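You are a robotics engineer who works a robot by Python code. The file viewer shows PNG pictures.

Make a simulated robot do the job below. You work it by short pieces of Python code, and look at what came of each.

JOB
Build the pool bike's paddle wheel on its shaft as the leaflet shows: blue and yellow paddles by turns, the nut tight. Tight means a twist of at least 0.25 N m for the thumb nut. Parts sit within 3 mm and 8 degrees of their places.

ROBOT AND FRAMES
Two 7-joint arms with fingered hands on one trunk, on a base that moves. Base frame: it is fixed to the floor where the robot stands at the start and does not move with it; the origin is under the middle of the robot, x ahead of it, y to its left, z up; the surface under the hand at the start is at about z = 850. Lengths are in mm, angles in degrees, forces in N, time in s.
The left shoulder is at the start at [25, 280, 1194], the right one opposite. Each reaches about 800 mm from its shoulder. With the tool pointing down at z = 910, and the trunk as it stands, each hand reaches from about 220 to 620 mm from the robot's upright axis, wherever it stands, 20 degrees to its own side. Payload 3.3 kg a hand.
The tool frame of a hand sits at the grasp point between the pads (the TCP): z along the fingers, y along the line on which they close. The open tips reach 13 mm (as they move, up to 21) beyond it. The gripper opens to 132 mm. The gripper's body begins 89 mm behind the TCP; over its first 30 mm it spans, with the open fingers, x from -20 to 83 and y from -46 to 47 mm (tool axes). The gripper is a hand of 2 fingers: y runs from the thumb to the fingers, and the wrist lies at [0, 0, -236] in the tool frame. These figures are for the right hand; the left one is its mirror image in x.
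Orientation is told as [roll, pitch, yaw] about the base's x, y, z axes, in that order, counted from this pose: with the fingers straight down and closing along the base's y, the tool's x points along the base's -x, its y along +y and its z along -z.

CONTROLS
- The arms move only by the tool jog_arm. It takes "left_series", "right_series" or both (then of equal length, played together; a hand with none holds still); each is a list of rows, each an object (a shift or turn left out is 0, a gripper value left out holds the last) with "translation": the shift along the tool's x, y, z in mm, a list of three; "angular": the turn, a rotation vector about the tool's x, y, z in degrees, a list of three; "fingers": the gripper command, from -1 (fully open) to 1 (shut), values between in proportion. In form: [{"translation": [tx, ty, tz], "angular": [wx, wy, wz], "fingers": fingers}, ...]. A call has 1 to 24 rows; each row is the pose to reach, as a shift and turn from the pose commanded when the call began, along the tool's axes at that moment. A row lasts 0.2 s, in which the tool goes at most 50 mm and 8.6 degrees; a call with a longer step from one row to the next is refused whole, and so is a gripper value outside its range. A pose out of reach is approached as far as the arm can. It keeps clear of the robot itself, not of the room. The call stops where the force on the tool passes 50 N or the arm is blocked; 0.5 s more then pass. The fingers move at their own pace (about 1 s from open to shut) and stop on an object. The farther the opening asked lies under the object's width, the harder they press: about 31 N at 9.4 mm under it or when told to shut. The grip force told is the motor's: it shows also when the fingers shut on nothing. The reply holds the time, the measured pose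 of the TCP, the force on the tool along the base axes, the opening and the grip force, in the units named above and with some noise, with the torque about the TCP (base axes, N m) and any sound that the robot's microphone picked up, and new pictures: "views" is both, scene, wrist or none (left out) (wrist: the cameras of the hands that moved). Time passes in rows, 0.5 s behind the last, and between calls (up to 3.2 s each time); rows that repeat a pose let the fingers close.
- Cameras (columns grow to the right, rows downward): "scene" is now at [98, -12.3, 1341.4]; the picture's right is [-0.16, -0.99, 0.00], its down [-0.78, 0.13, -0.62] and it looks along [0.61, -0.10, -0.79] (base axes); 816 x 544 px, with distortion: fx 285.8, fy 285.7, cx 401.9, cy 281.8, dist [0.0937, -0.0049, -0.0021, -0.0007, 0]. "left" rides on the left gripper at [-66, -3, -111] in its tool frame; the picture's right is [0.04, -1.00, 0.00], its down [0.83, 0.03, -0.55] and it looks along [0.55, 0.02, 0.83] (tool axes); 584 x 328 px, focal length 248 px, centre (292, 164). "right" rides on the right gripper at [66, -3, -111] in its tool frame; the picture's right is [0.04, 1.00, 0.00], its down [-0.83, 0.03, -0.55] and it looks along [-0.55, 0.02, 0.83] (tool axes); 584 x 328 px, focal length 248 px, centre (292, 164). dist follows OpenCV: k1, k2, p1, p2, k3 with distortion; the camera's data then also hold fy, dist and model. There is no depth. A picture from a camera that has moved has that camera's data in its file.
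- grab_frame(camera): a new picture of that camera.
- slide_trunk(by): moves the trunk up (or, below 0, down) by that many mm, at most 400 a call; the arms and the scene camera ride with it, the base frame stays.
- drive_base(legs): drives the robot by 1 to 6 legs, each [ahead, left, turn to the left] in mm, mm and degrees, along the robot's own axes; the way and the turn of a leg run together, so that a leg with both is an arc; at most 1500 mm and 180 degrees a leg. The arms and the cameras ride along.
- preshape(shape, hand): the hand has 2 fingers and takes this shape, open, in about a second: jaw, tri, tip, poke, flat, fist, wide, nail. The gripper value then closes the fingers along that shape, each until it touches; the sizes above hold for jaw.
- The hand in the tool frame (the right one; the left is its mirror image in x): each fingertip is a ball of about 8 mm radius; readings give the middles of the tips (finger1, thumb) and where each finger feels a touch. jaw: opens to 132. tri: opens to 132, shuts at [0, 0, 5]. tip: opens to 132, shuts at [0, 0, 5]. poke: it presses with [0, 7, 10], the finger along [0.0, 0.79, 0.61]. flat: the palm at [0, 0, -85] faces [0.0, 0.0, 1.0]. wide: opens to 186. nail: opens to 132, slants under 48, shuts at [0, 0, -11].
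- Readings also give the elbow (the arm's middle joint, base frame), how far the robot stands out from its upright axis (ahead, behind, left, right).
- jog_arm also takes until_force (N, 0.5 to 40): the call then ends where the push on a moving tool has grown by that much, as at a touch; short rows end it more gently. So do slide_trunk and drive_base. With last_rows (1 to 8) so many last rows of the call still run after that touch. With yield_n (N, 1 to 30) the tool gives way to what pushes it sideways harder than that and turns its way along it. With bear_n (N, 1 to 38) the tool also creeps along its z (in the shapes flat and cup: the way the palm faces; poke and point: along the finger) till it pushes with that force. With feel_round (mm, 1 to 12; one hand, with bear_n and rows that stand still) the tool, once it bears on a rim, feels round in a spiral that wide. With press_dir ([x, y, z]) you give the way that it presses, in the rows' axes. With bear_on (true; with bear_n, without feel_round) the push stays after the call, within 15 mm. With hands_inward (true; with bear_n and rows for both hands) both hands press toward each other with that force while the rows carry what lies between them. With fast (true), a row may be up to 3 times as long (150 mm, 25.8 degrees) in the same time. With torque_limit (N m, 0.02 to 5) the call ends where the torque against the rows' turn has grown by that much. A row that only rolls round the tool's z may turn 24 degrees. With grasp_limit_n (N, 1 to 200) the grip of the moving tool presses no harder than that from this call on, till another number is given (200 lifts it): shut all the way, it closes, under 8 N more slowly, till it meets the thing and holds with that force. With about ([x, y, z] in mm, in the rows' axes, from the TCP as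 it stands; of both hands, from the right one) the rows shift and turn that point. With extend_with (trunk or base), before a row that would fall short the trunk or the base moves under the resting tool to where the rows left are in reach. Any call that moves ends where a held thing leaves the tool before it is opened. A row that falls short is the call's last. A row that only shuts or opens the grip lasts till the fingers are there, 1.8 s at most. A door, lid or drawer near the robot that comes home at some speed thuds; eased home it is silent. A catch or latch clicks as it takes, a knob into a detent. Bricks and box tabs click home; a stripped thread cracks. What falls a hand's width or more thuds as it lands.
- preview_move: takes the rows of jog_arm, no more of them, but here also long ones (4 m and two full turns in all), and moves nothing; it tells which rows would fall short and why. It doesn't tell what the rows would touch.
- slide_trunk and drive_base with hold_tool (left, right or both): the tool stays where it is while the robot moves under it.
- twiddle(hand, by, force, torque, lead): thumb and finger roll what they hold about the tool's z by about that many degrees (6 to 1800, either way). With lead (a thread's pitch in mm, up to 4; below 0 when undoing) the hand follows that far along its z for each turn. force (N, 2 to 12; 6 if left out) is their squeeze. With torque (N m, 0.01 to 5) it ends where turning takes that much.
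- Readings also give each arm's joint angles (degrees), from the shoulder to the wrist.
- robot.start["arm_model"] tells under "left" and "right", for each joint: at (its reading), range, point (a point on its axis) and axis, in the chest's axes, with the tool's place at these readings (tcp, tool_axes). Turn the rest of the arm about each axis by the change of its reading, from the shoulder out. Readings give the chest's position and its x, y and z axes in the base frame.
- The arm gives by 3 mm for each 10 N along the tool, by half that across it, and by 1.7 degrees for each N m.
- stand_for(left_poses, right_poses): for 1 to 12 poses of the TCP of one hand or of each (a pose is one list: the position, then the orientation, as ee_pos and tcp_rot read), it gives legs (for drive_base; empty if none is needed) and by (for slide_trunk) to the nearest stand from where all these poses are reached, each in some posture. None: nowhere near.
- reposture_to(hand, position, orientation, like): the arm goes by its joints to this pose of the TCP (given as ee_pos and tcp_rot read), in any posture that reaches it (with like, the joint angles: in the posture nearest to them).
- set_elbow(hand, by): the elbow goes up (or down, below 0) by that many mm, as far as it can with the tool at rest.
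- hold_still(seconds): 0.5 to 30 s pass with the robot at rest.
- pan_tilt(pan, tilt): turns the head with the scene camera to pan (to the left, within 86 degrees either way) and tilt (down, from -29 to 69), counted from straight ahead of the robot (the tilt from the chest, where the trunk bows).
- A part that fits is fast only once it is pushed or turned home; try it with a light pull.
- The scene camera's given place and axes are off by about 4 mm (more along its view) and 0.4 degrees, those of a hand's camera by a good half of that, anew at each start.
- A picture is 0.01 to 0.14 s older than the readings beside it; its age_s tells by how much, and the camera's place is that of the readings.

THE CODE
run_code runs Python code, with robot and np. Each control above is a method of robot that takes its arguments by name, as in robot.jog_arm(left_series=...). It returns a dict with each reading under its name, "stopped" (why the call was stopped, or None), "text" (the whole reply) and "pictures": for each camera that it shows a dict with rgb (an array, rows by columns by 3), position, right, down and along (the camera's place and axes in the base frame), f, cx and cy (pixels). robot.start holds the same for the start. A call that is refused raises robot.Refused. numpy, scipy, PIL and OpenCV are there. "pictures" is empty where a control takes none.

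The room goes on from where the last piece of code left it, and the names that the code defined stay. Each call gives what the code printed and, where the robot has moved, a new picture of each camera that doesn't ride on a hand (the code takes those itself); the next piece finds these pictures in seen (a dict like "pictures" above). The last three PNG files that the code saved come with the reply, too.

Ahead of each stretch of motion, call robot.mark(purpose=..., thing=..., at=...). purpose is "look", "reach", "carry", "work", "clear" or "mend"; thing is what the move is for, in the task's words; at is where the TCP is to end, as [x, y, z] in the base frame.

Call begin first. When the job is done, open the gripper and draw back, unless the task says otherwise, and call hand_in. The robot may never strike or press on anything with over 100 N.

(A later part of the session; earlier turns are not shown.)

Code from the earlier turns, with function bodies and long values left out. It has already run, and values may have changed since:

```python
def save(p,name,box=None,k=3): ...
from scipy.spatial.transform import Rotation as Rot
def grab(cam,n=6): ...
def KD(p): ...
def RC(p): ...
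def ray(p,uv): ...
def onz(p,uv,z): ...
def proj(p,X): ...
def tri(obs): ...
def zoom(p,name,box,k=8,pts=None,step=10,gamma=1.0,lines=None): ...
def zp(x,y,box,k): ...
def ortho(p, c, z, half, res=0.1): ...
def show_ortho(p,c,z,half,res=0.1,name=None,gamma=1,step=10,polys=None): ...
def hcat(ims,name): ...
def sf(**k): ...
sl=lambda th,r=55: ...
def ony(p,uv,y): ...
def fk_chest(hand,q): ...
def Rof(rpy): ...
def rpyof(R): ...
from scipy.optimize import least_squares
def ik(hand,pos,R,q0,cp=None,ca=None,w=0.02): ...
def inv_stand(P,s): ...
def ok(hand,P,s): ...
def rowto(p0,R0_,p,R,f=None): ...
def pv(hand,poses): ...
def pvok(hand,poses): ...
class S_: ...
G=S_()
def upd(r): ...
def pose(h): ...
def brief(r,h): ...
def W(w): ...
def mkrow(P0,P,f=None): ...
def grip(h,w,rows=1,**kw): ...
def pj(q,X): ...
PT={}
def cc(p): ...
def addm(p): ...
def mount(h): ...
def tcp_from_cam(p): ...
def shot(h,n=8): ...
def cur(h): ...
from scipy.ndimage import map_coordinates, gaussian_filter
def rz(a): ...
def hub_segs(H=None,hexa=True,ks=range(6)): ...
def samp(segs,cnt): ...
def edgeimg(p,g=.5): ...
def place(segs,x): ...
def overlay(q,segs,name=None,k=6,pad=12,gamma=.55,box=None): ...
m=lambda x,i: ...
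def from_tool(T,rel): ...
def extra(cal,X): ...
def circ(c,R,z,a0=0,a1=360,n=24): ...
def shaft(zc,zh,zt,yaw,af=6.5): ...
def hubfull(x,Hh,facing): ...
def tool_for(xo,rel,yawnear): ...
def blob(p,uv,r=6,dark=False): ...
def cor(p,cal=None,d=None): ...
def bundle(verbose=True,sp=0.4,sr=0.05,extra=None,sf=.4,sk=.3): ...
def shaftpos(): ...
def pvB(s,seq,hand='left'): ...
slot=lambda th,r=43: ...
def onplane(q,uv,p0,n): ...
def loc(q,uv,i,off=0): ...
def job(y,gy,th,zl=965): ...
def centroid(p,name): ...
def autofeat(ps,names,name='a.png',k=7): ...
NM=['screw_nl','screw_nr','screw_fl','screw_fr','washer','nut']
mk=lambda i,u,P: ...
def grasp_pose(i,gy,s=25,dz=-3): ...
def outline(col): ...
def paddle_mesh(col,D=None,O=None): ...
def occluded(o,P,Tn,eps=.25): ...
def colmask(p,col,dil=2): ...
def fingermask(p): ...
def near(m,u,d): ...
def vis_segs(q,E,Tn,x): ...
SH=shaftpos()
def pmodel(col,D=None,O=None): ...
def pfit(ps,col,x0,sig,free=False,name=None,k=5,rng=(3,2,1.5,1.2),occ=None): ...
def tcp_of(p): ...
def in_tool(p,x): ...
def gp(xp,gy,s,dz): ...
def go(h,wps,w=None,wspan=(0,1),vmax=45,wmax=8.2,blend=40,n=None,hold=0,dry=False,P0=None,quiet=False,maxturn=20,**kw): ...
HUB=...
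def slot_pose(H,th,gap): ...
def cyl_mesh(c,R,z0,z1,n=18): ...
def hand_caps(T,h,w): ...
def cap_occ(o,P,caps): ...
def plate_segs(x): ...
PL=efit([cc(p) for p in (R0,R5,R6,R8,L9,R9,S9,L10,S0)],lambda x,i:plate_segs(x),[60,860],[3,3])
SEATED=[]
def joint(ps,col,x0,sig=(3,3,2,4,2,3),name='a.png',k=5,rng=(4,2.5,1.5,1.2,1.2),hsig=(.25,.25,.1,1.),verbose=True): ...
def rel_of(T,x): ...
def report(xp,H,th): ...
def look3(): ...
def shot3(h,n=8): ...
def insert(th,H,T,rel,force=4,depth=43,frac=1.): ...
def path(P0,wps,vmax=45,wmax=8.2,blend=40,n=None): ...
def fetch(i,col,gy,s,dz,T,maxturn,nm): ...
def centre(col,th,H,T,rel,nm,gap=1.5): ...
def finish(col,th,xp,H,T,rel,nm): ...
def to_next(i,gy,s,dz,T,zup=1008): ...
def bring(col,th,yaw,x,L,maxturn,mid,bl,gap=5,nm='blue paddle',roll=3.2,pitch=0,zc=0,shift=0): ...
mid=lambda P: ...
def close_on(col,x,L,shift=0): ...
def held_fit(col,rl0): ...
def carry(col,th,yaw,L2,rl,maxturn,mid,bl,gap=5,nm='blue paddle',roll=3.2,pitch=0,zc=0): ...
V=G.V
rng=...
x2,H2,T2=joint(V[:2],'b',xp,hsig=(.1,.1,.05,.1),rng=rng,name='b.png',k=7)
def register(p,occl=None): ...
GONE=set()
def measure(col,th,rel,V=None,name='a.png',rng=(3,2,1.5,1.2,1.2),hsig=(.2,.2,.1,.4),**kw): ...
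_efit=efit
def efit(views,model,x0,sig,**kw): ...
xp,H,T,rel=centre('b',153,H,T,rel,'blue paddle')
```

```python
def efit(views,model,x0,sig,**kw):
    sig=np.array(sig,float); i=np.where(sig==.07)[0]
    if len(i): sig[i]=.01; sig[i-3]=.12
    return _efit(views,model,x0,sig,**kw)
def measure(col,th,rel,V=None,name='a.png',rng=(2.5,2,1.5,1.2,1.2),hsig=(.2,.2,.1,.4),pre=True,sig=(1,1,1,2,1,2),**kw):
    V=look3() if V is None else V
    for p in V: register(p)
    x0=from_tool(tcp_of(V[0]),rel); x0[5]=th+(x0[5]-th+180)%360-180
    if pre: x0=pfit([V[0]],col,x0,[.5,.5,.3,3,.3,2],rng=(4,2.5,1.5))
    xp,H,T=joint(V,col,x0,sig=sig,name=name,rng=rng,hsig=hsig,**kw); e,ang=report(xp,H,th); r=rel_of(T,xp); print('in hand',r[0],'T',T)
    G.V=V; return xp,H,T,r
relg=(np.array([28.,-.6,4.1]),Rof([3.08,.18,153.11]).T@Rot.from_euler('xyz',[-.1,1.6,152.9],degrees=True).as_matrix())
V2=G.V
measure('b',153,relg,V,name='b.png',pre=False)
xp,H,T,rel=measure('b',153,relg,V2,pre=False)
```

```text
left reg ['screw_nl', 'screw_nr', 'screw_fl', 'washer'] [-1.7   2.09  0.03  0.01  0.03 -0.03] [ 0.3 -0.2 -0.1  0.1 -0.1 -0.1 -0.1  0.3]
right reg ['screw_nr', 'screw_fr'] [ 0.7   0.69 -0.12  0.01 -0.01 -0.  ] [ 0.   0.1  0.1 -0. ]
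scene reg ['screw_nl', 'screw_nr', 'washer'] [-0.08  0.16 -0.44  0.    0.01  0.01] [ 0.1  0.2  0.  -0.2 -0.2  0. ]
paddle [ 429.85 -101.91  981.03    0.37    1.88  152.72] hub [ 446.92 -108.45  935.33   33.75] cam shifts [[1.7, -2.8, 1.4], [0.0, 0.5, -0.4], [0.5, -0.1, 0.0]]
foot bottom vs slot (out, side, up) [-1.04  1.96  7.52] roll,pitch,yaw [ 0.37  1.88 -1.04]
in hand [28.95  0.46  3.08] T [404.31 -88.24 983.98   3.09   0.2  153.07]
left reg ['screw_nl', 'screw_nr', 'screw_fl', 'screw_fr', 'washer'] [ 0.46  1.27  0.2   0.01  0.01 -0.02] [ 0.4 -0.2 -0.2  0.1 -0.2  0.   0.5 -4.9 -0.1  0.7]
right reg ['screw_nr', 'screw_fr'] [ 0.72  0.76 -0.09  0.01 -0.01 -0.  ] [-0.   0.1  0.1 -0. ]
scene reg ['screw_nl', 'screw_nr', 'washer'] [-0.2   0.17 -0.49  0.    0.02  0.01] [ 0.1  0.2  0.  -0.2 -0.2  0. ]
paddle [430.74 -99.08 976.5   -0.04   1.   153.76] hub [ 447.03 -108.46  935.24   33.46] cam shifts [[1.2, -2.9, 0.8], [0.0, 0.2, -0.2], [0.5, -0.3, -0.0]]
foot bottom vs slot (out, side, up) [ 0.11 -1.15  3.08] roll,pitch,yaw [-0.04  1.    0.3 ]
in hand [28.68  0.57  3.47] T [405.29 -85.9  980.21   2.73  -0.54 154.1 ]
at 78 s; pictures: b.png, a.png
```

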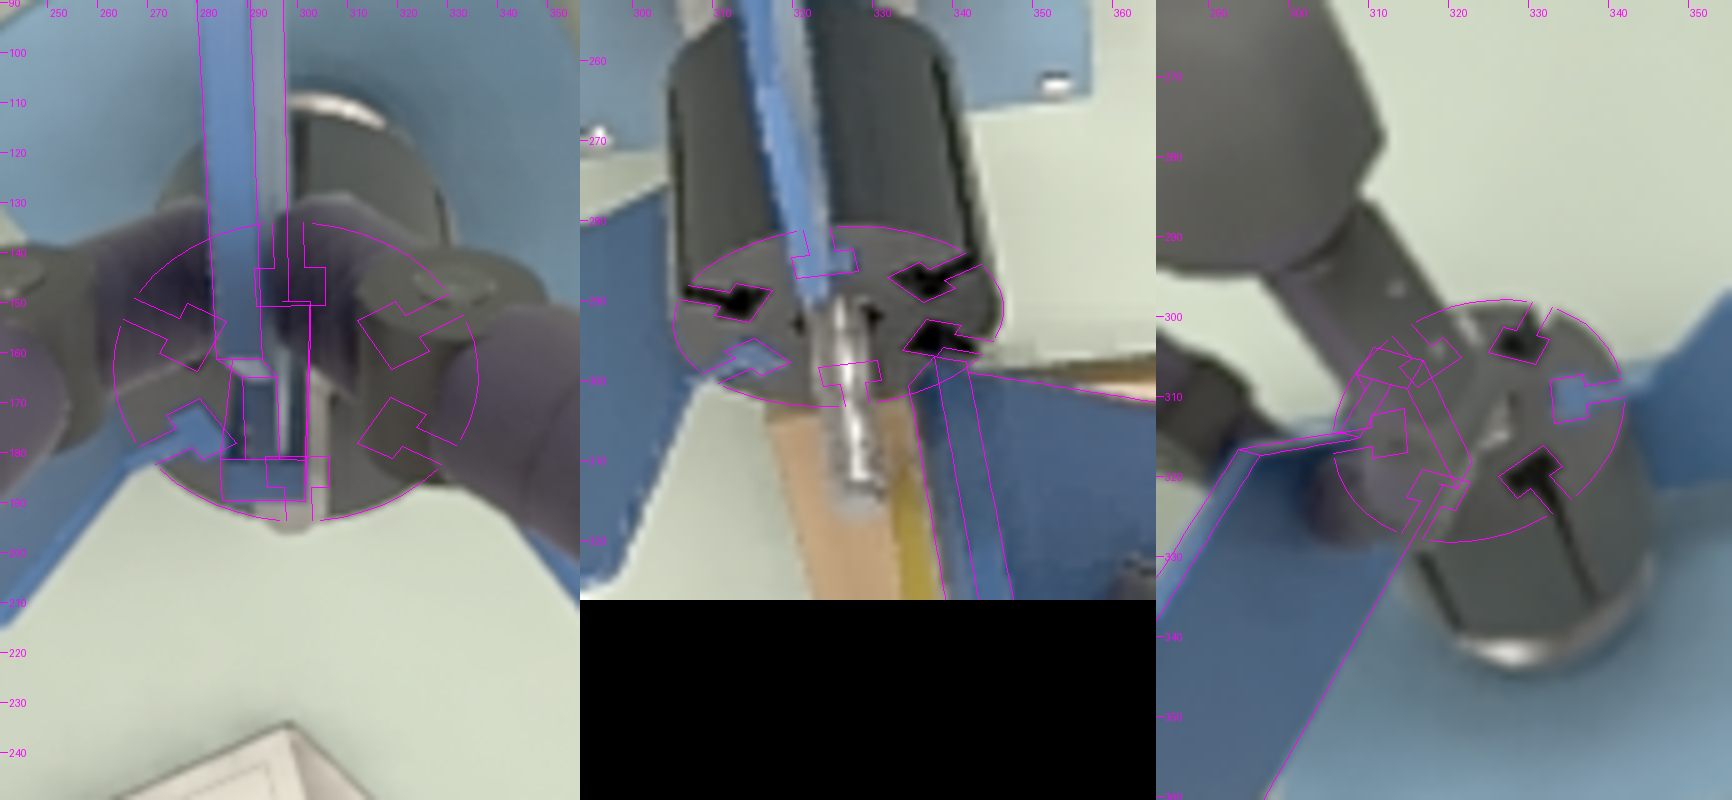

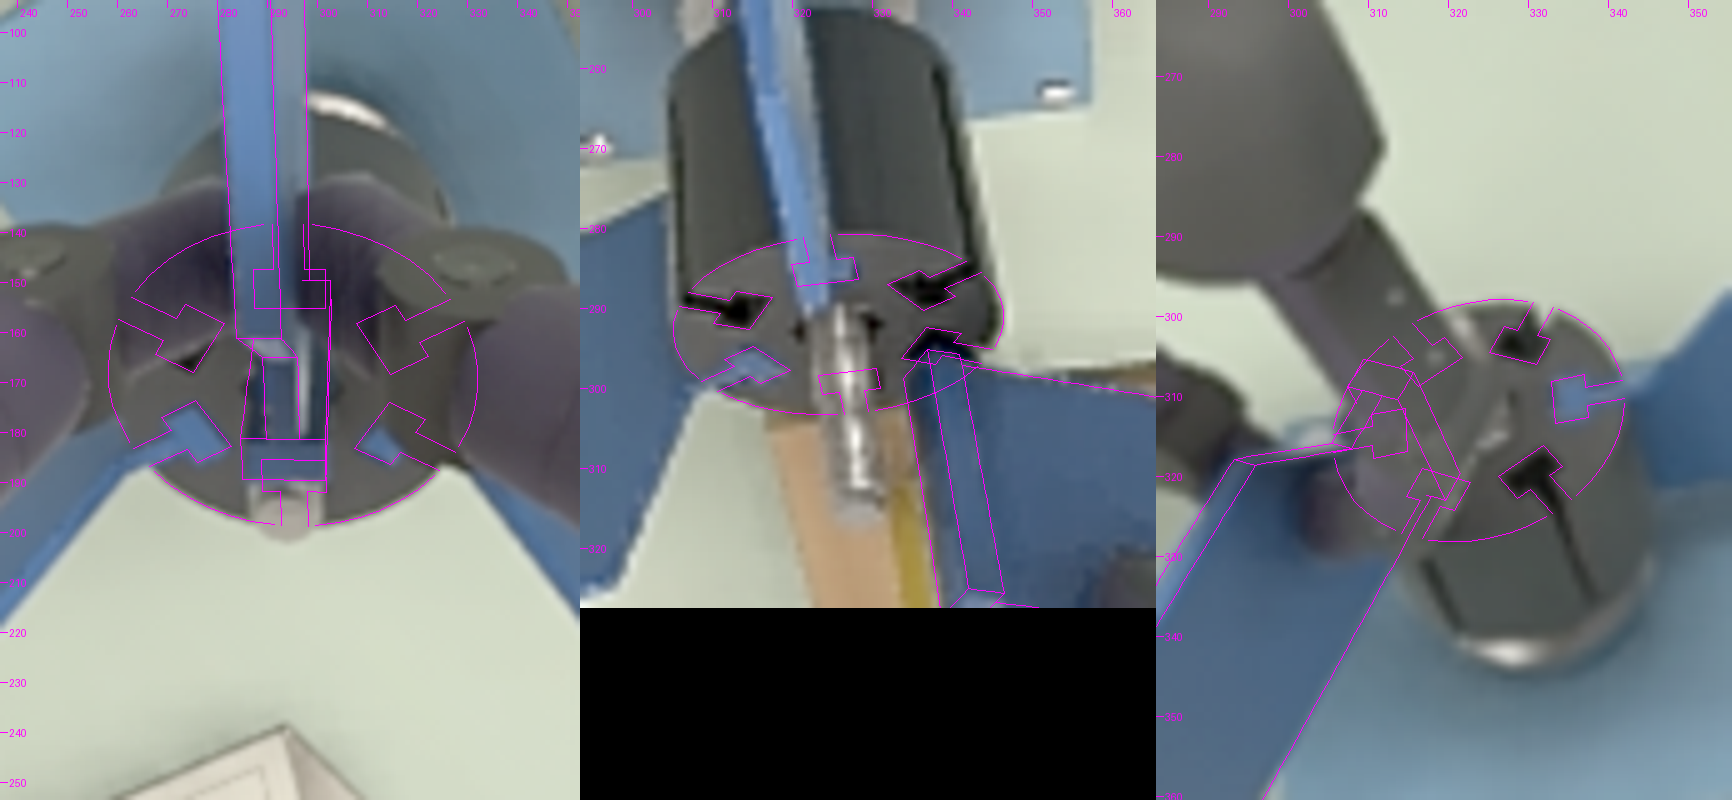

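```python
p=V2[0]; print(p['d'],SH,PL,[PT[k] for k in NM[:4]])
sg=np.concatenate([plate_segs(PL),place(hub_segs(hexa=False),np.r_[HUB[:3],0,0,HUB[5]]),circ(SH,4.5,966)]+[circ(PT[k],3.3,PT[k][2]) for k in NM[:4]])
overlay(cc(p),sg,'a.png',k=7,gamma=.6)
```

```text
[ 0.46  1.27  0.2   0.01  0.01 -0.02] [ 447.25 -109.2   861.88] [ 59.88 859.75] [array([393.53, -61.04, 861.86]), array([ 399.13, -162.87,  861.84]), array([495.39, -55.63, 861.91]), array([ 500.96, -157.26,  861.92])]
at 78 s; pictures: a.png
```

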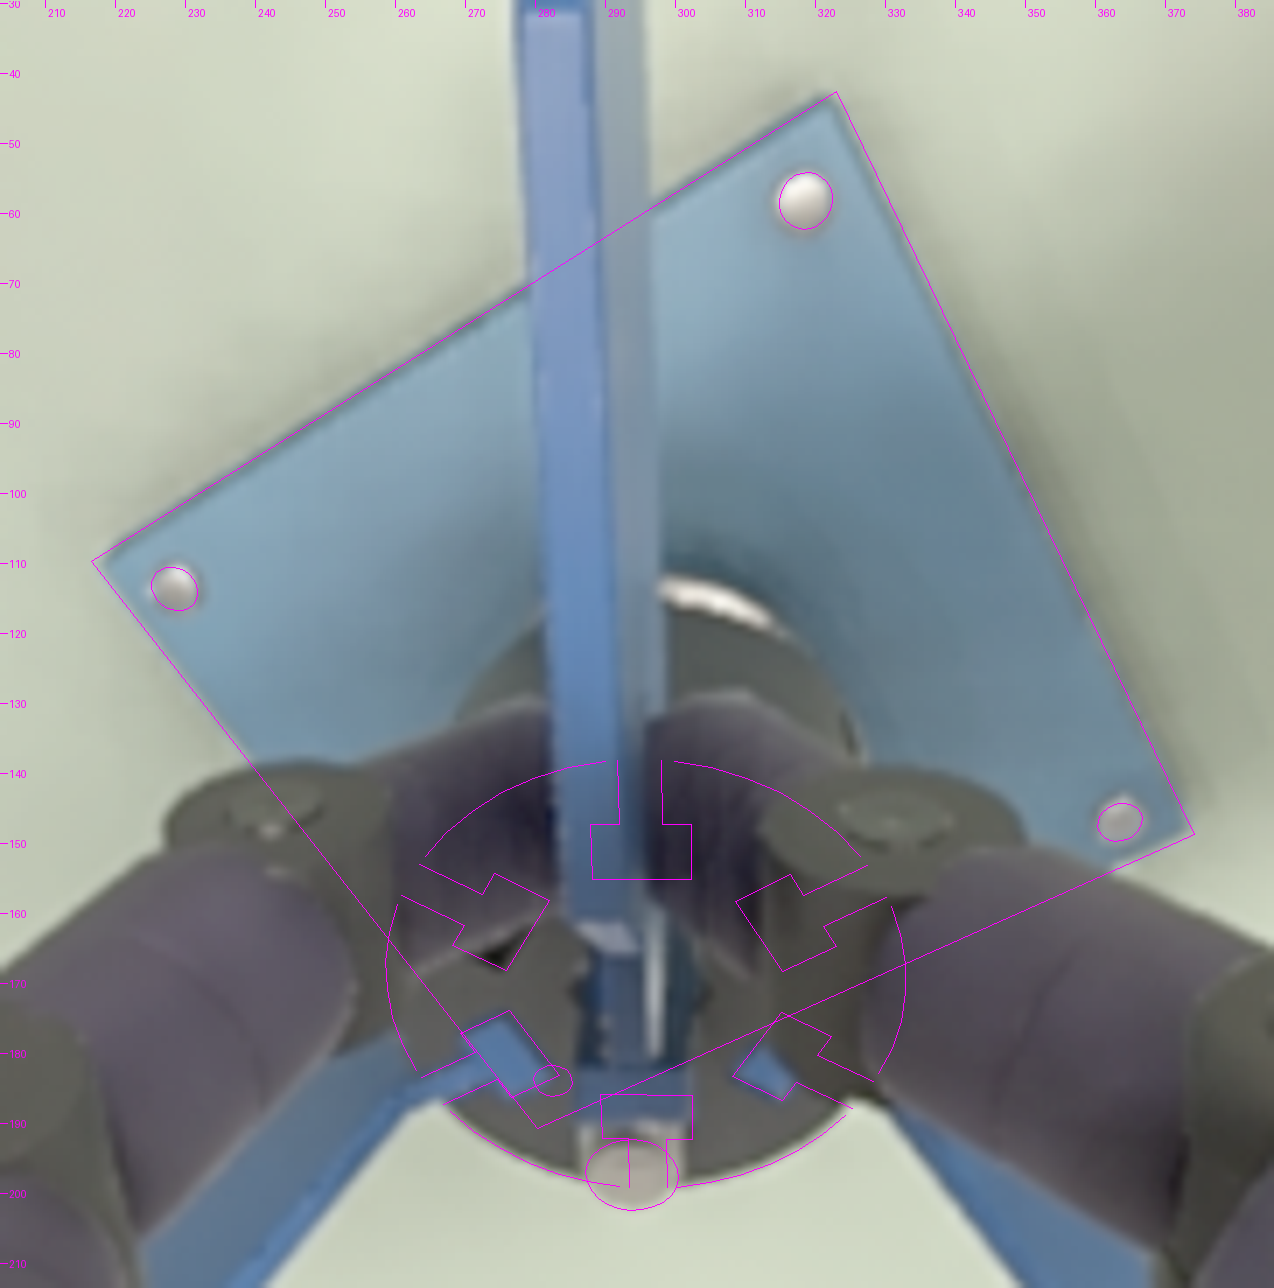

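```python
def efit(views,model,x0,sig,rng=(3,2,1.5,1.2),ds=1.2,thr=0.012,mask=None,verbose=True):
    x=np.array(x0,float); x0=x.copy(); sig=np.array(sig,float); i=np.where(sig==.07)[0]
    if len(i): sig[i]=.04; sig[i-3]=.5
    ims=[edgeimg(v) for v in views]
    cnts=[np.maximum(1,(np.linalg.norm(np.diff(model(x,i),axis=1)[:,0],axis=1)/ds).round().astype(int)) for i in range(len(views))]
    idx=[np.repeat(np.arange(len(c)),c) for c in cnts]; tt=[np.concatenate([(np.arange(n)+.5)/n*.7+.15 for n in c])[:,None] for c in cnts]
    def sp(x,i):
        S=model(x,i)[idx[i]]; d=S[:,1]-S[:,0]; return S[:,0]+d*tt[i],d/np.linalg.norm(d,axis=1)[:,None]
    for r in rng:
        data=[]
        for i,v in enumerate(views):
            P,T=sp(x,i); u=pj(v,P); t=pj(v,P+T*.1)-u; t/=np.linalg.norm(t,axis=1)[:,None]+1e-9; n=np.stack([-t[:,1],t[:,0]],1)
            s=np.arange(-r,r+.01,.1); U=u[:,None]+s[None,:,None]*n[:,None]; A=U+.5*n[:,None]; B=U-.5*n[:,None]
            g=np.sqrt(sum((map_coordinates(c,[A[...,1],A[...,0]],order=3,mode='nearest')-map_coordinates(c,[B[...,1],B[...,0]],order=3,mode='nearest'))**2 for c in ims[i])/3)
            j=(g*np.exp(-s**2/(2*(1.2*r)**2))).argmax(1); ar=np.arange(len(j))
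            for _ in range(6):
                jl=np.clip(j-1,0,len(s)-1);jr=np.clip(j+1,0,len(s)-1); j=np.where(g[ar,jl]>g[ar,j],jl,np.where(g[ar,jr]>g[ar,j],jr,j))
            gm=g[ar,j]; H_,W_=v['rgb'].shape[:2]
            okk=(gm>thr)&(j>0)&(j<len(s)-1)&(u[:,0]>1)&(u[:,0]<W_-2)&(u[:,1]>1)&(u[:,1]<H_-2)
            if mask is not None: okk&=mask(i,u,P)
            data.append((okk,u+s[j][:,None]*n,n,np.minimum(1,gm/0.06)))
        def f(x):
            res=[]
            for i,v in enumerate(views):
                okk,e,n,w=data[i]; res.append((((pj(v,sp(x,i)[0])-e)*n).sum(1)*w)[okk])
            z=np.concatenate(res); G.res=z; z=np.sign(z)*np.sqrt(np.log1p((z/.45)**2))*.45/.6
            return np.r_[z,(x-x0)/sig]
        o=least_squares(f,x,max_nfev=30); x=o.x; f(x)
    if verbose:
        sd=np.sqrt(np.diag(np.linalg.pinv(o.jac.T@o.jac))); print('fit',x,'+-',sd,'n',[int(d[0].sum()) for d in data],'med px',round(float(np.median(np.abs(G.res))),2))
    return x
_reg=register
import io,contextlib
def register(p):
    with contextlib.redirect_stdout(io.StringIO()): _reg(p)
measure('b',153,relg,V,name=None,pre=False)
xp,H,T,rel=measure('b',153,relg,V2,pre=False)
```

```text
paddle [ 430.47 -103.15  980.53    0.13    0.64  152.67] hub [ 446.98 -108.8   935.34   33.52] cam shifts [[-0.3, -0.2, 0.5], [-0.0, 0.4, -0.3], [-0.2, 0.2, 0.4]]
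foot bottom vs slot (out, side, up) [-1.13  2.4   6.99] roll,pitch,yaw [ 0.13  0.64 -0.85]
in hand [27.12 -0.23  4.41] T [406.28 -90.86 984.86   3.09   0.2  153.07]
paddle [ 430.95 -100.19  976.74   -0.35    0.5   153.67] hub [ 446.97 -108.8   935.3    33.42] cam shifts [[-0.3, -0.3, 0.2], [0.0, 0.4, -0.2], [-0.2, 0.2, 0.5]]
foot bottom vs slot (out, side, up) [-0.15 -0.78  3.24] roll,pitch,yaw [-0.35  0.5   0.24]
in hand [26.93 -0.17  3.85] T [406.77 -88.43 980.85   2.73  -0.54 154.1 ]
at 78 s; pictures: a.png
```

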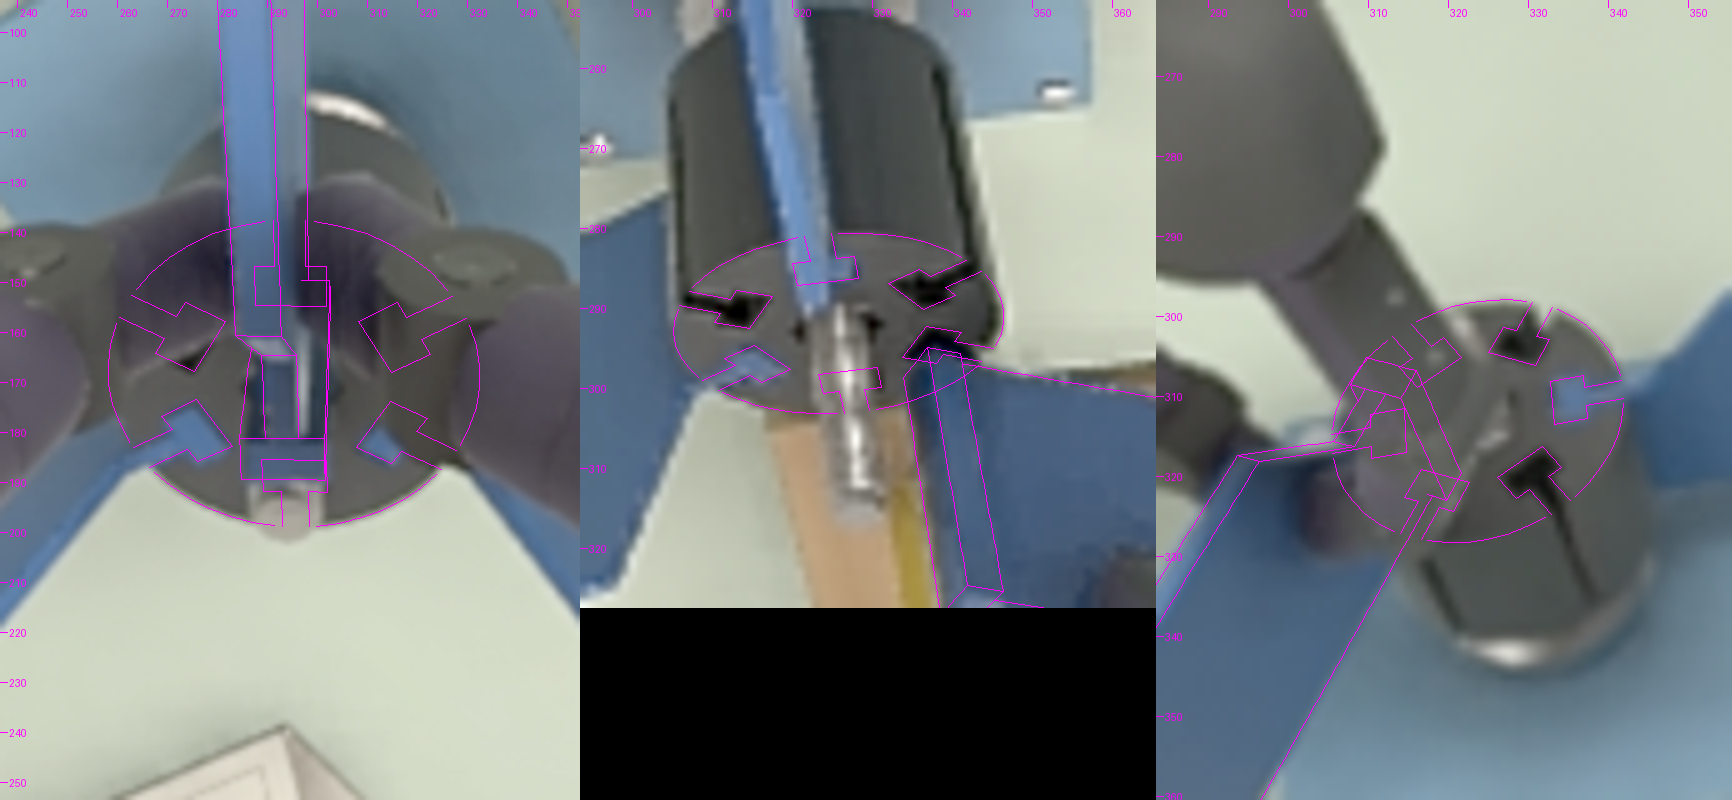

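```python
def finish(col,th,xp,H,T,rel,nm,**kw):
    e,ang=report(xp,H,th)
    if np.abs(e[:2]).max()<1.2 and np.abs(ang).max()<1.5:
        robot.mark(purpose='carry',thing=nm,at=[T[0],T[1],T[2]-41])
        insert(th,H,T,rel,frac=.5)
        return measure(col,th,rel,pre=False,**kw)
    print('NOT inserted'); return xp,H,T,rel
xp,H,T,rel=finish('b',153,xp,H,T,rel,'blue paddle')
```

```text
foot bottom vs slot (out, side, up) [-0.15 -0.78  3.24] roll,pitch,yaw [-0.35  0.5   0.24]
left t 81.3 pos [406.5, -89.5, 938.3] rot [2.7, -0.4, 154.1] F [0.0, 1.1, 1.8] T [-0.02, 0.0, -0.01] w 0.0 gf 31.1 stopped stopped in row 13 (left hand): the force on the tool changed by as much as was asked; the commanded pose now lies on the row's line, as far along as the tool got
   | left joints allow a turn about the tool's z of: [260.0, -100.0]
   | stopped in row 13 (left hand): the force on the tool changed by as much as was asked; the commanded pose now lies on the row's line, as far along as the tool got
sank 39.734179631172765
paddle [ 430.44 -101.01  935.44   -0.16    2.05  153.69] hub [ 447.05 -108.75  935.3    33.36] cam shifts [[-0.8, -0.0, 0.8], [0.0, 0.1, 0.0], [0.1, -0.2, 0.3]]
foot bottom vs slot (out, side, up) [ -1.04   0.42 -38.04] roll,pitch,yaw [-0.16  2.05  0.33]
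in hand [26.58 -0.29  2.58] T [406.51 -89.49 938.27   2.75  -0.5  153.93]
at 81 s; pictures: scene, a.png
```

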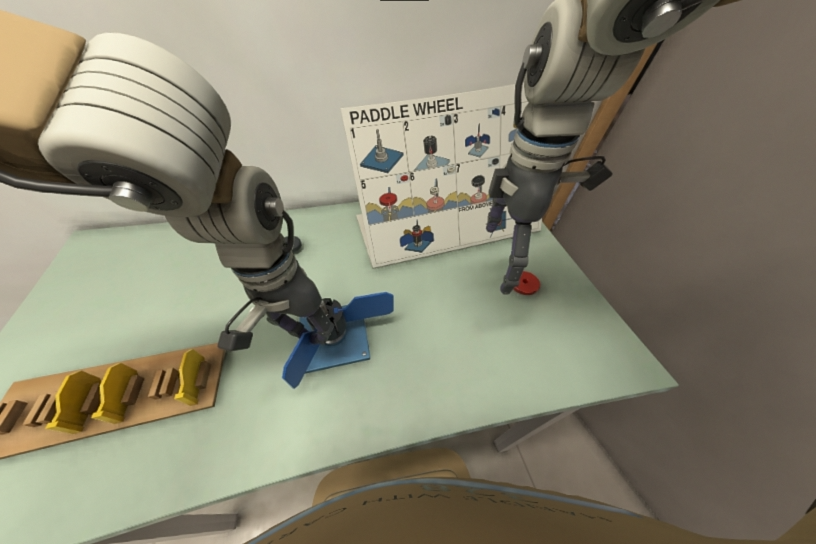

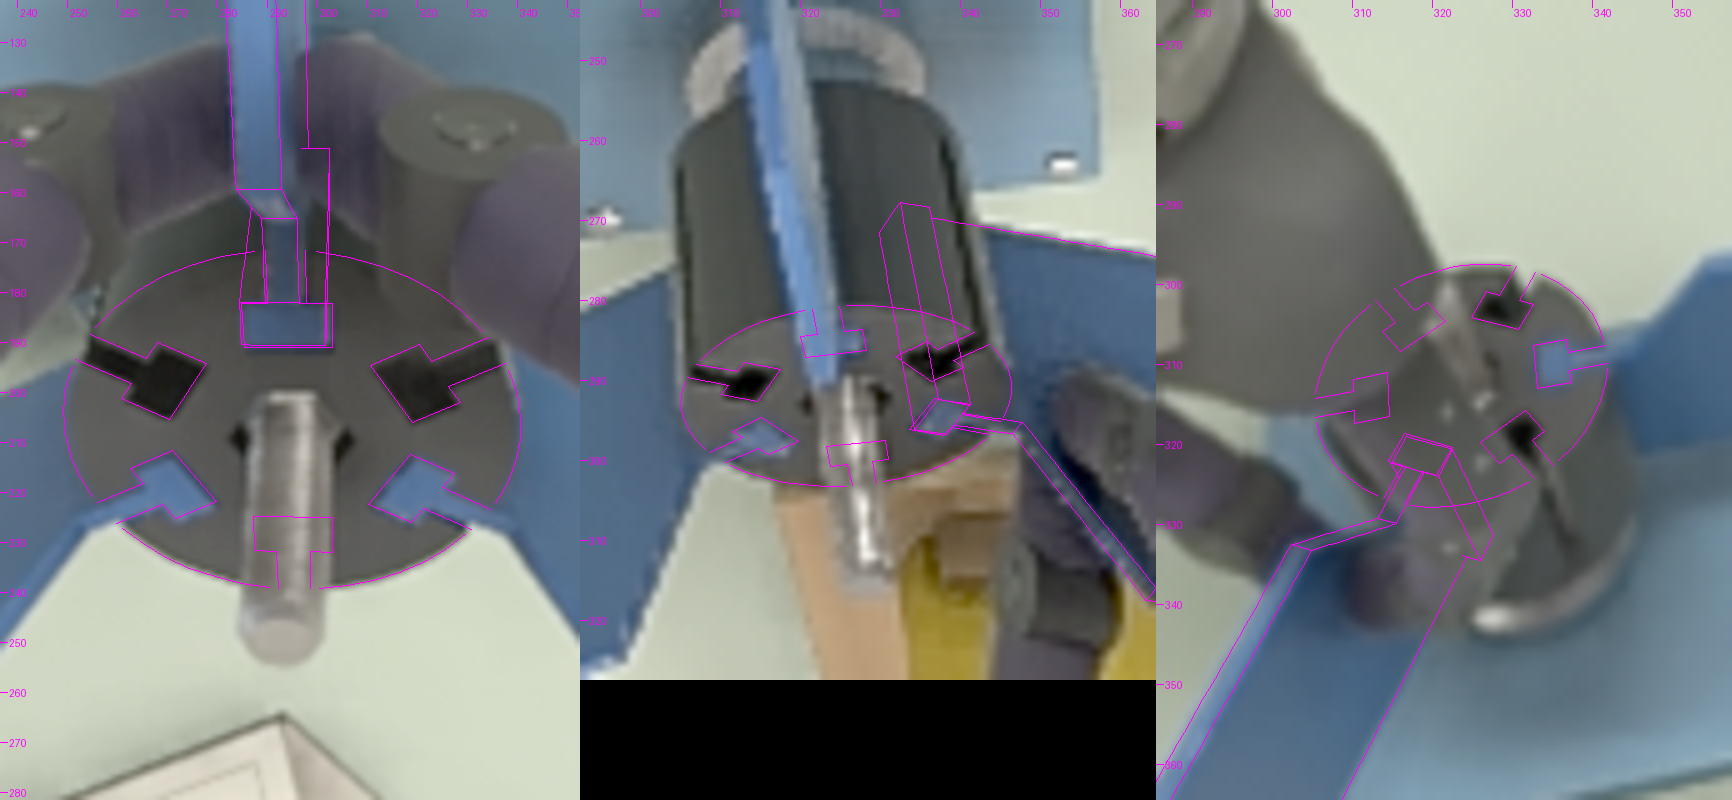

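```python
SEATED.append(('b',xp.copy()))
G.held='blue paddle'
L,x,rel=fetch(5,'y',183,29,5,T,40,'yellow paddle')
```

```text
12 rows; every row is in reach
left t 82.3 pos [406.6, -88.7, 937.5] rot [2.8, -0.4, 154.1] F [-0.4, 0.0, 0.4] T [0.03, 0.0, 0.02] w 18.6 gf 0.0 stopped None
   | left joints allow a turn about the tool's z of: [260.0, -100.0]
left t 85.5 pos [394.0, 99.1, 902.3] rot [-0.2, -0.1, -177.0] F [-0.5, 0.9, -0.5] T [0.04, -0.02, -0.03] w 17.8 gf 0.1 stopped None
   | left joints allow a turn about the tool's z of: [260.0, -80.0]
fit [365.29  97.73 897.89  -0.1   -0.18   2.83] +- [0.29 0.06 0.92 0.12 0.21 0.09] n [223] med px 0.21
[-27.42   0.76   4.  ]
at 85 s; pictures: scene, a.png, b.png
```

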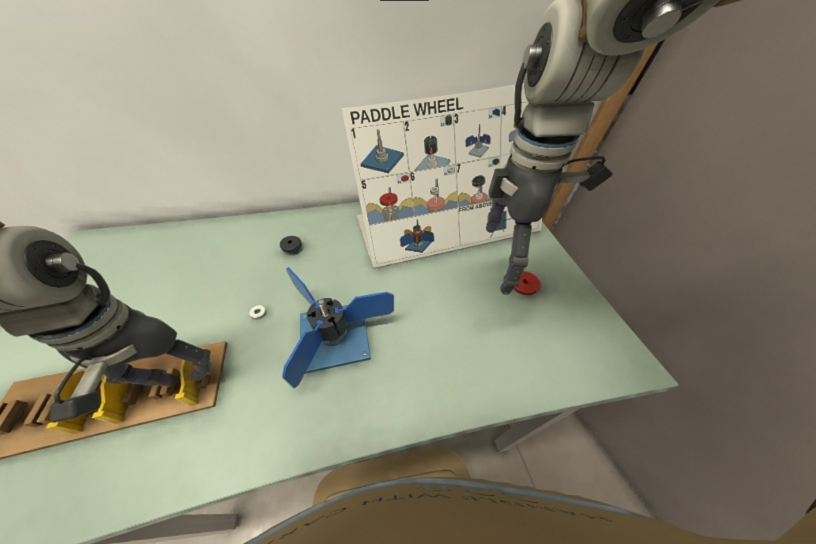

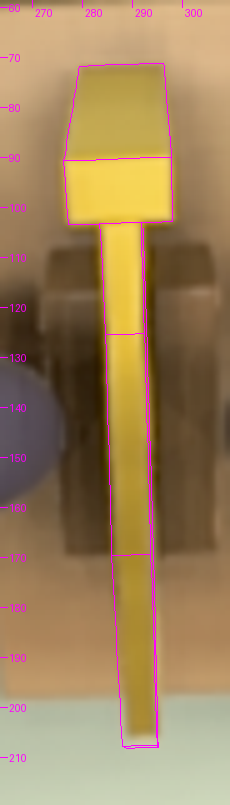

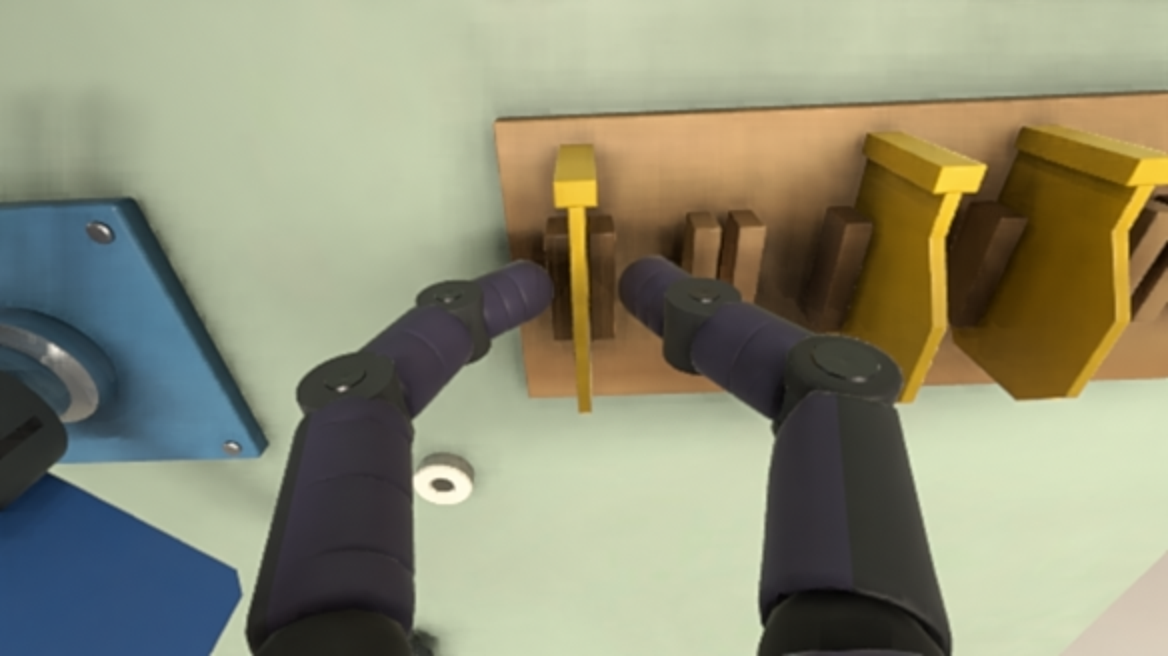

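```python
def carry(col,th,yaw,L2,rl,maxturn,mid,bl,gap=5,nm='yellow paddle',roll=3.2,pitch=0,zc=0,pre=True):
    P=tcp_of(L2); gy=180*np.round((P[5]-3)/180)+3; R0_=Rof([0,0,gy]).T@rz(3)
    rl=(np.array([rl[0][0],-.5,rl[0][2]]),Rot.from_rotvec(np.radians([roll,pitch,0])).as_matrix()@R0_)
    hov=tool_for(slot_pose(HUB,th,gap),rl,yaw); print('hover',hov)
    top=hov.copy(); top[2]=max(zc,hov[2]+16)
    wps=mid(P)+[top,hov]; bl=bl+[(30,min(14,(top[2]-hov[2])/2))]
    G.plan=(wps,P,bl,maxturn,rl)
    assert go('left',wps,P0=P,blend=bl,maxturn=maxturn,dry=True)
    robot.mark(purpose='carry',thing=nm,at=list(hov[:3]))
    go('left',wps,P0=P,blend=bl,maxturn=maxturn,hold=2)
    return measure(col,th,rl,pre=pre)
L2,rl=close_on('y',x,L,shift=1.0)
mid=lambda P:[P+[0,0,90,0,0,0],[440,0,1032,0,0,170]]
xp,H,T,rel=carry('y',-27,153,L2,rl,40,mid,[(50,40),(40,40)],pitch=-1,zc=1030)
```

```text
left t 86.9 pos [393.4, 97.9, 900.6] rot [-0.1, -0.1, -177.0] F [0.1, 0.1, 1.2] T [-0.01, 0.0, 0.0] w 0.3 gf 31.2 stopped None
   | left joints allow a turn about the tool's z of: [260.0, -80.0]
fit [366.8   96.27 898.25   0.31   0.17   2.17] +- [0.27 0.06 0.8  0.13 0.27 0.08] n [167] med px 0.15
[-26.68  -0.37   3.02] [[0.5, 1.8, 4.8], [0.0, -2.0, 4.0]]
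hover [ 486.76 -129.12  982.01    3.2     1.    153.48]
14 rows; every row is in reach
left t 90.9 pos [486.9, -128.1, 983.5] rot [3.2, 1.0, 153.6] F [0.2, 0.0, -0.6] T [0.01, 0.01, -0.01] w 0.2 gf 30.8 stopped None
   | left joints allow a turn about the tool's z of: [250.0, -120.0]
fit [ 464.01 -117.68  981.95    1.62   -0.26  -25.9 ] +- [0.14 0.13 0.27 1.54 0.26 0.47] n [87] med px 0.36
paddle [ 463.7  -117.28  981.59    0.45   -0.56  -26.2 ] hub [ 447.23 -109.26  935.31   33.36] cam shifts [[0.4, -0.4, 0.2], [-0.1, 0.4, -0.3], [0.4, -0.1, -0.1]]
foot bottom vs slot (out, side, up) [0.69 0.52 8.09] roll,pitch,yaw [ 0.45 -0.56  0.44]
in hand [-26.5   -0.06   3.  ] T [ 487.44 -128.92  985.1     3.16    1.1   153.63]
at 91 s; pictures: scene, c.png, a.png
```

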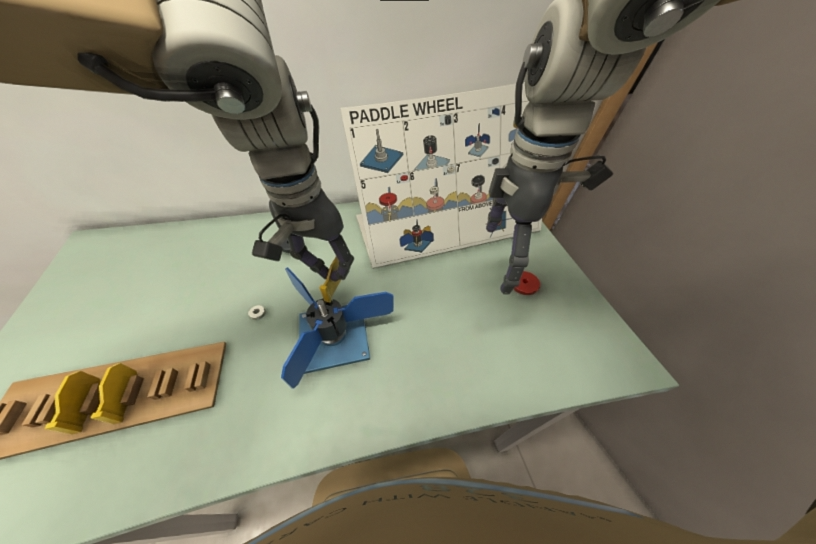

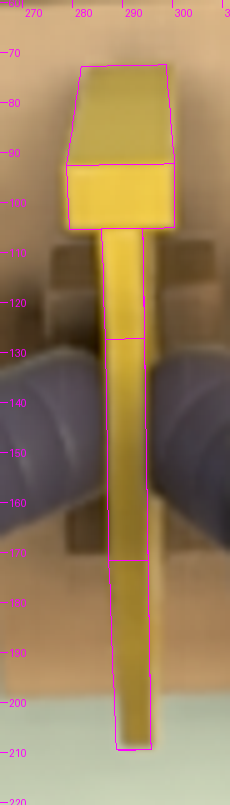

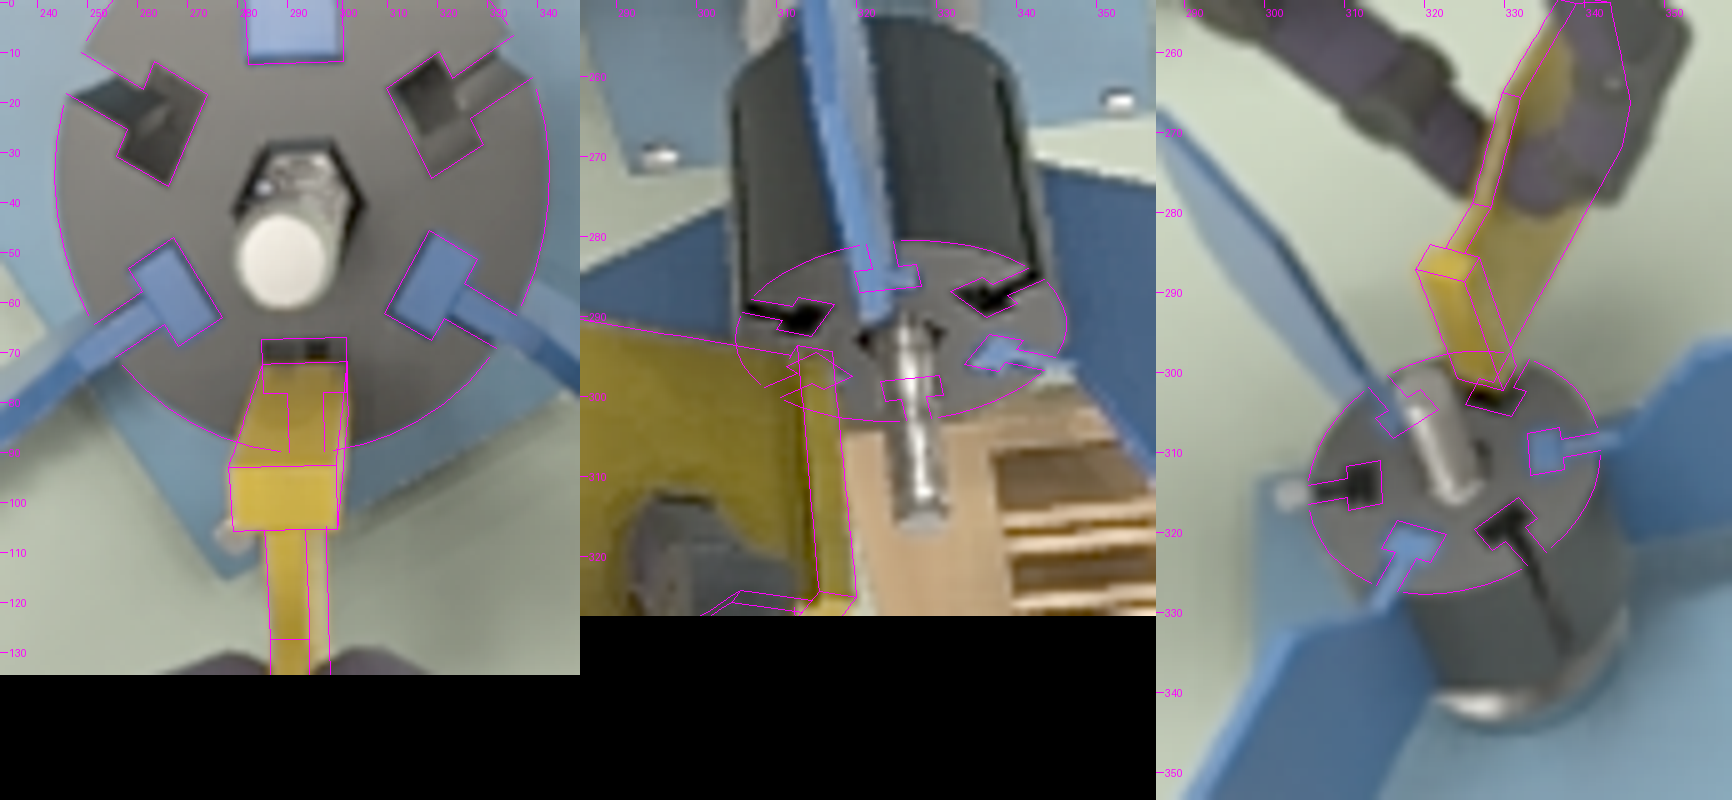

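```python
xp,H,T,rel=finish('y',-27,xp,H,T,rel,'yellow paddle')
```

```text
foot bottom vs slot (out, side, up) [0.69 0.52 8.09] roll,pitch,yaw [ 0.45 -0.56  0.44]
left t 94.2 pos [486.6, -127.4, 935.5] rot [3.3, 0.7, 153.3] F [1.4, -0.6, 2.2] T [-0.01, -0.03, -0.03] w 0.2 gf 30.9 stopped stopped in row 13 (left hand): the force on the tool changed by as much as was asked; the commanded pose now lies on the row's line, as far along as the tool got
   | left joints allow a turn about the tool's z of: [250.0, -120.0]
   | stopped in row 13 (left hand): the force on the tool changed by as much as was asked; the commanded pose now lies on the row's line, as far along as the tool got
sank 41.68213341912235
paddle [ 463.06 -116.85  935.32   -1.16    0.26  -27.03] hub [ 447.31 -109.24  935.4    33.07] cam shifts [[0.1, -0.4, -0.4], [-0.1, 0.4, -0.3], [0.4, -0.1, -0.3]]
foot bottom vs slot (out, side, up) [ -0.68  -0.42 -38.28] roll,pitch,yaw [-1.16  0.26 -0.1 ]
in hand [-26.29  -0.22   2.42] T [ 486.48 -128.71  938.08    3.4     0.72  153.31]
at 94 s; pictures: scene, a.png
```

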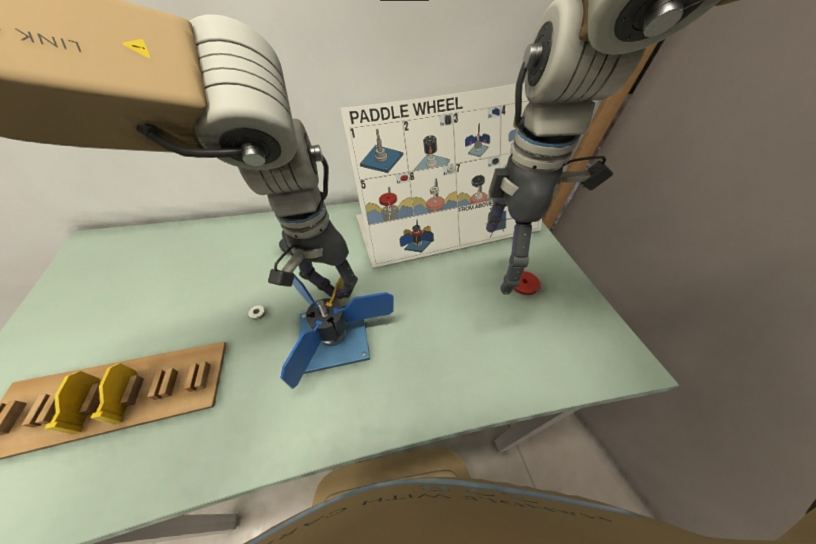

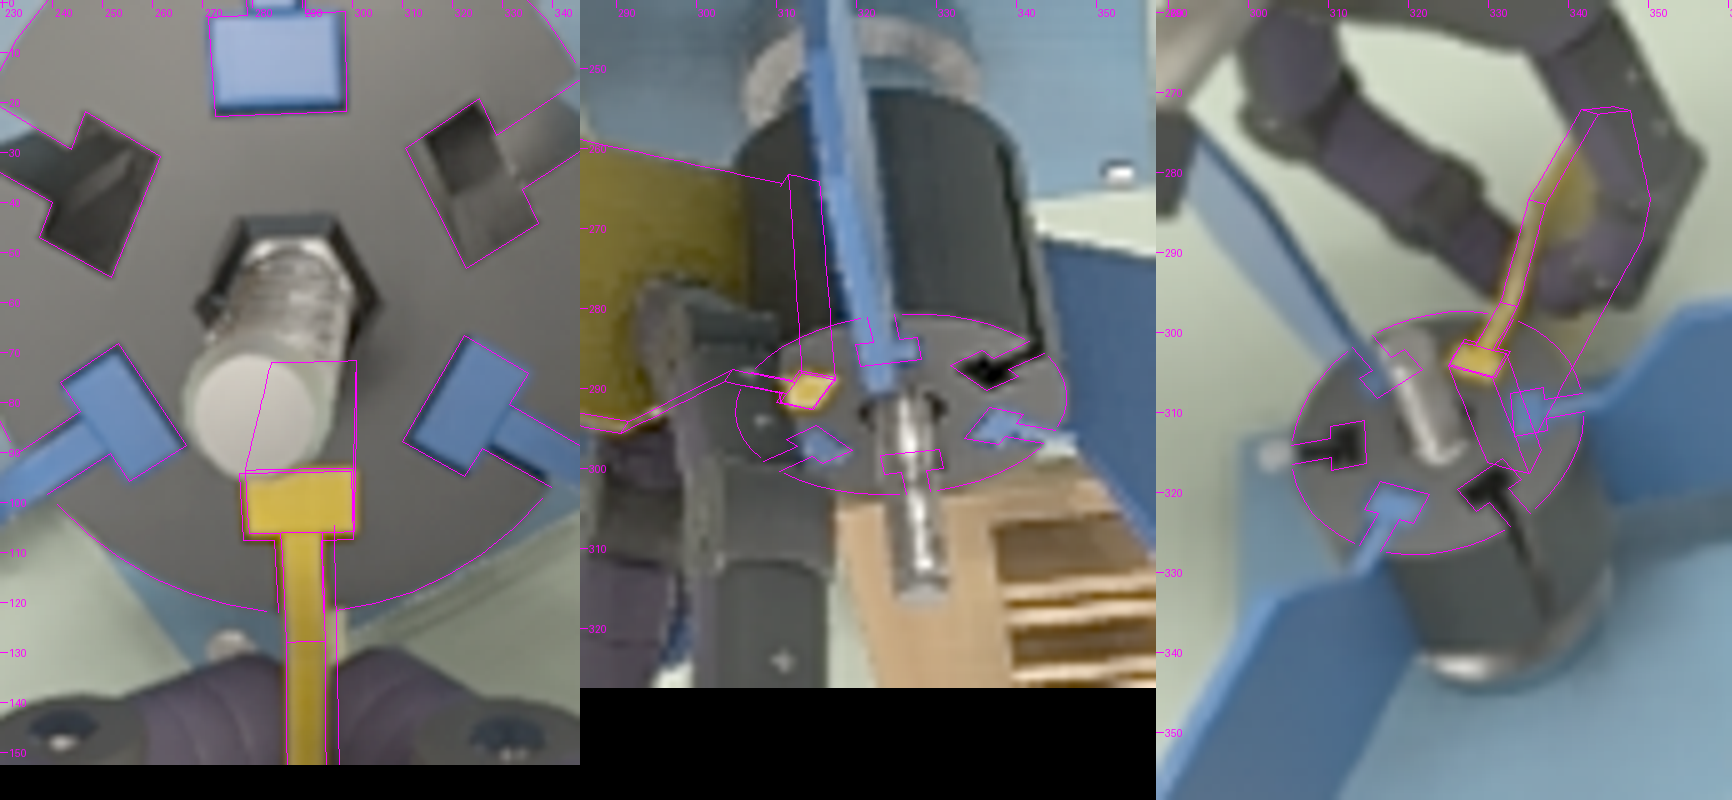

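```python
SEATED.append(('y',xp.copy())); HUB[:3]=[447.2,-109.1,935.3]; HUB[5]=33.2
G.held='yellow paddle'
L,x,rel=fetch(3,'y',183,29,6,T,40,'yellow paddle')
```

```text
15 rows; every row is in reach
left t 95.2 pos [485.2, -128.0, 935.8] rot [3.5, 0.7, 153.4] F [0.4, -0.6, 0.3] T [-0.01, -0.04, 0.01] w 19.1 gf 0.0 stopped None
   | left joints allow a turn about the tool's z of: [250.0, -120.0]
left t 99.1 pos [391.3, 190.1, 901.6] rot [0.2, 0.1, -177.2] F [0.1, -0.5, 0.0] T [-0.01, 0.04, 0.0] w 18.0 gf 0.2 stopped None
   | left joints allow a turn about the tool's z of: [240.0, -100.0]
fit [361.31 187.68 897.67  -0.1   -0.04   2.82] +- [0.27 0.05 0.88 0.11 0.22 0.09] n [219] med px 0.19
[-30.33   0.39   3.4 ]
at 99 s; pictures: scene, a.png, b.png
```

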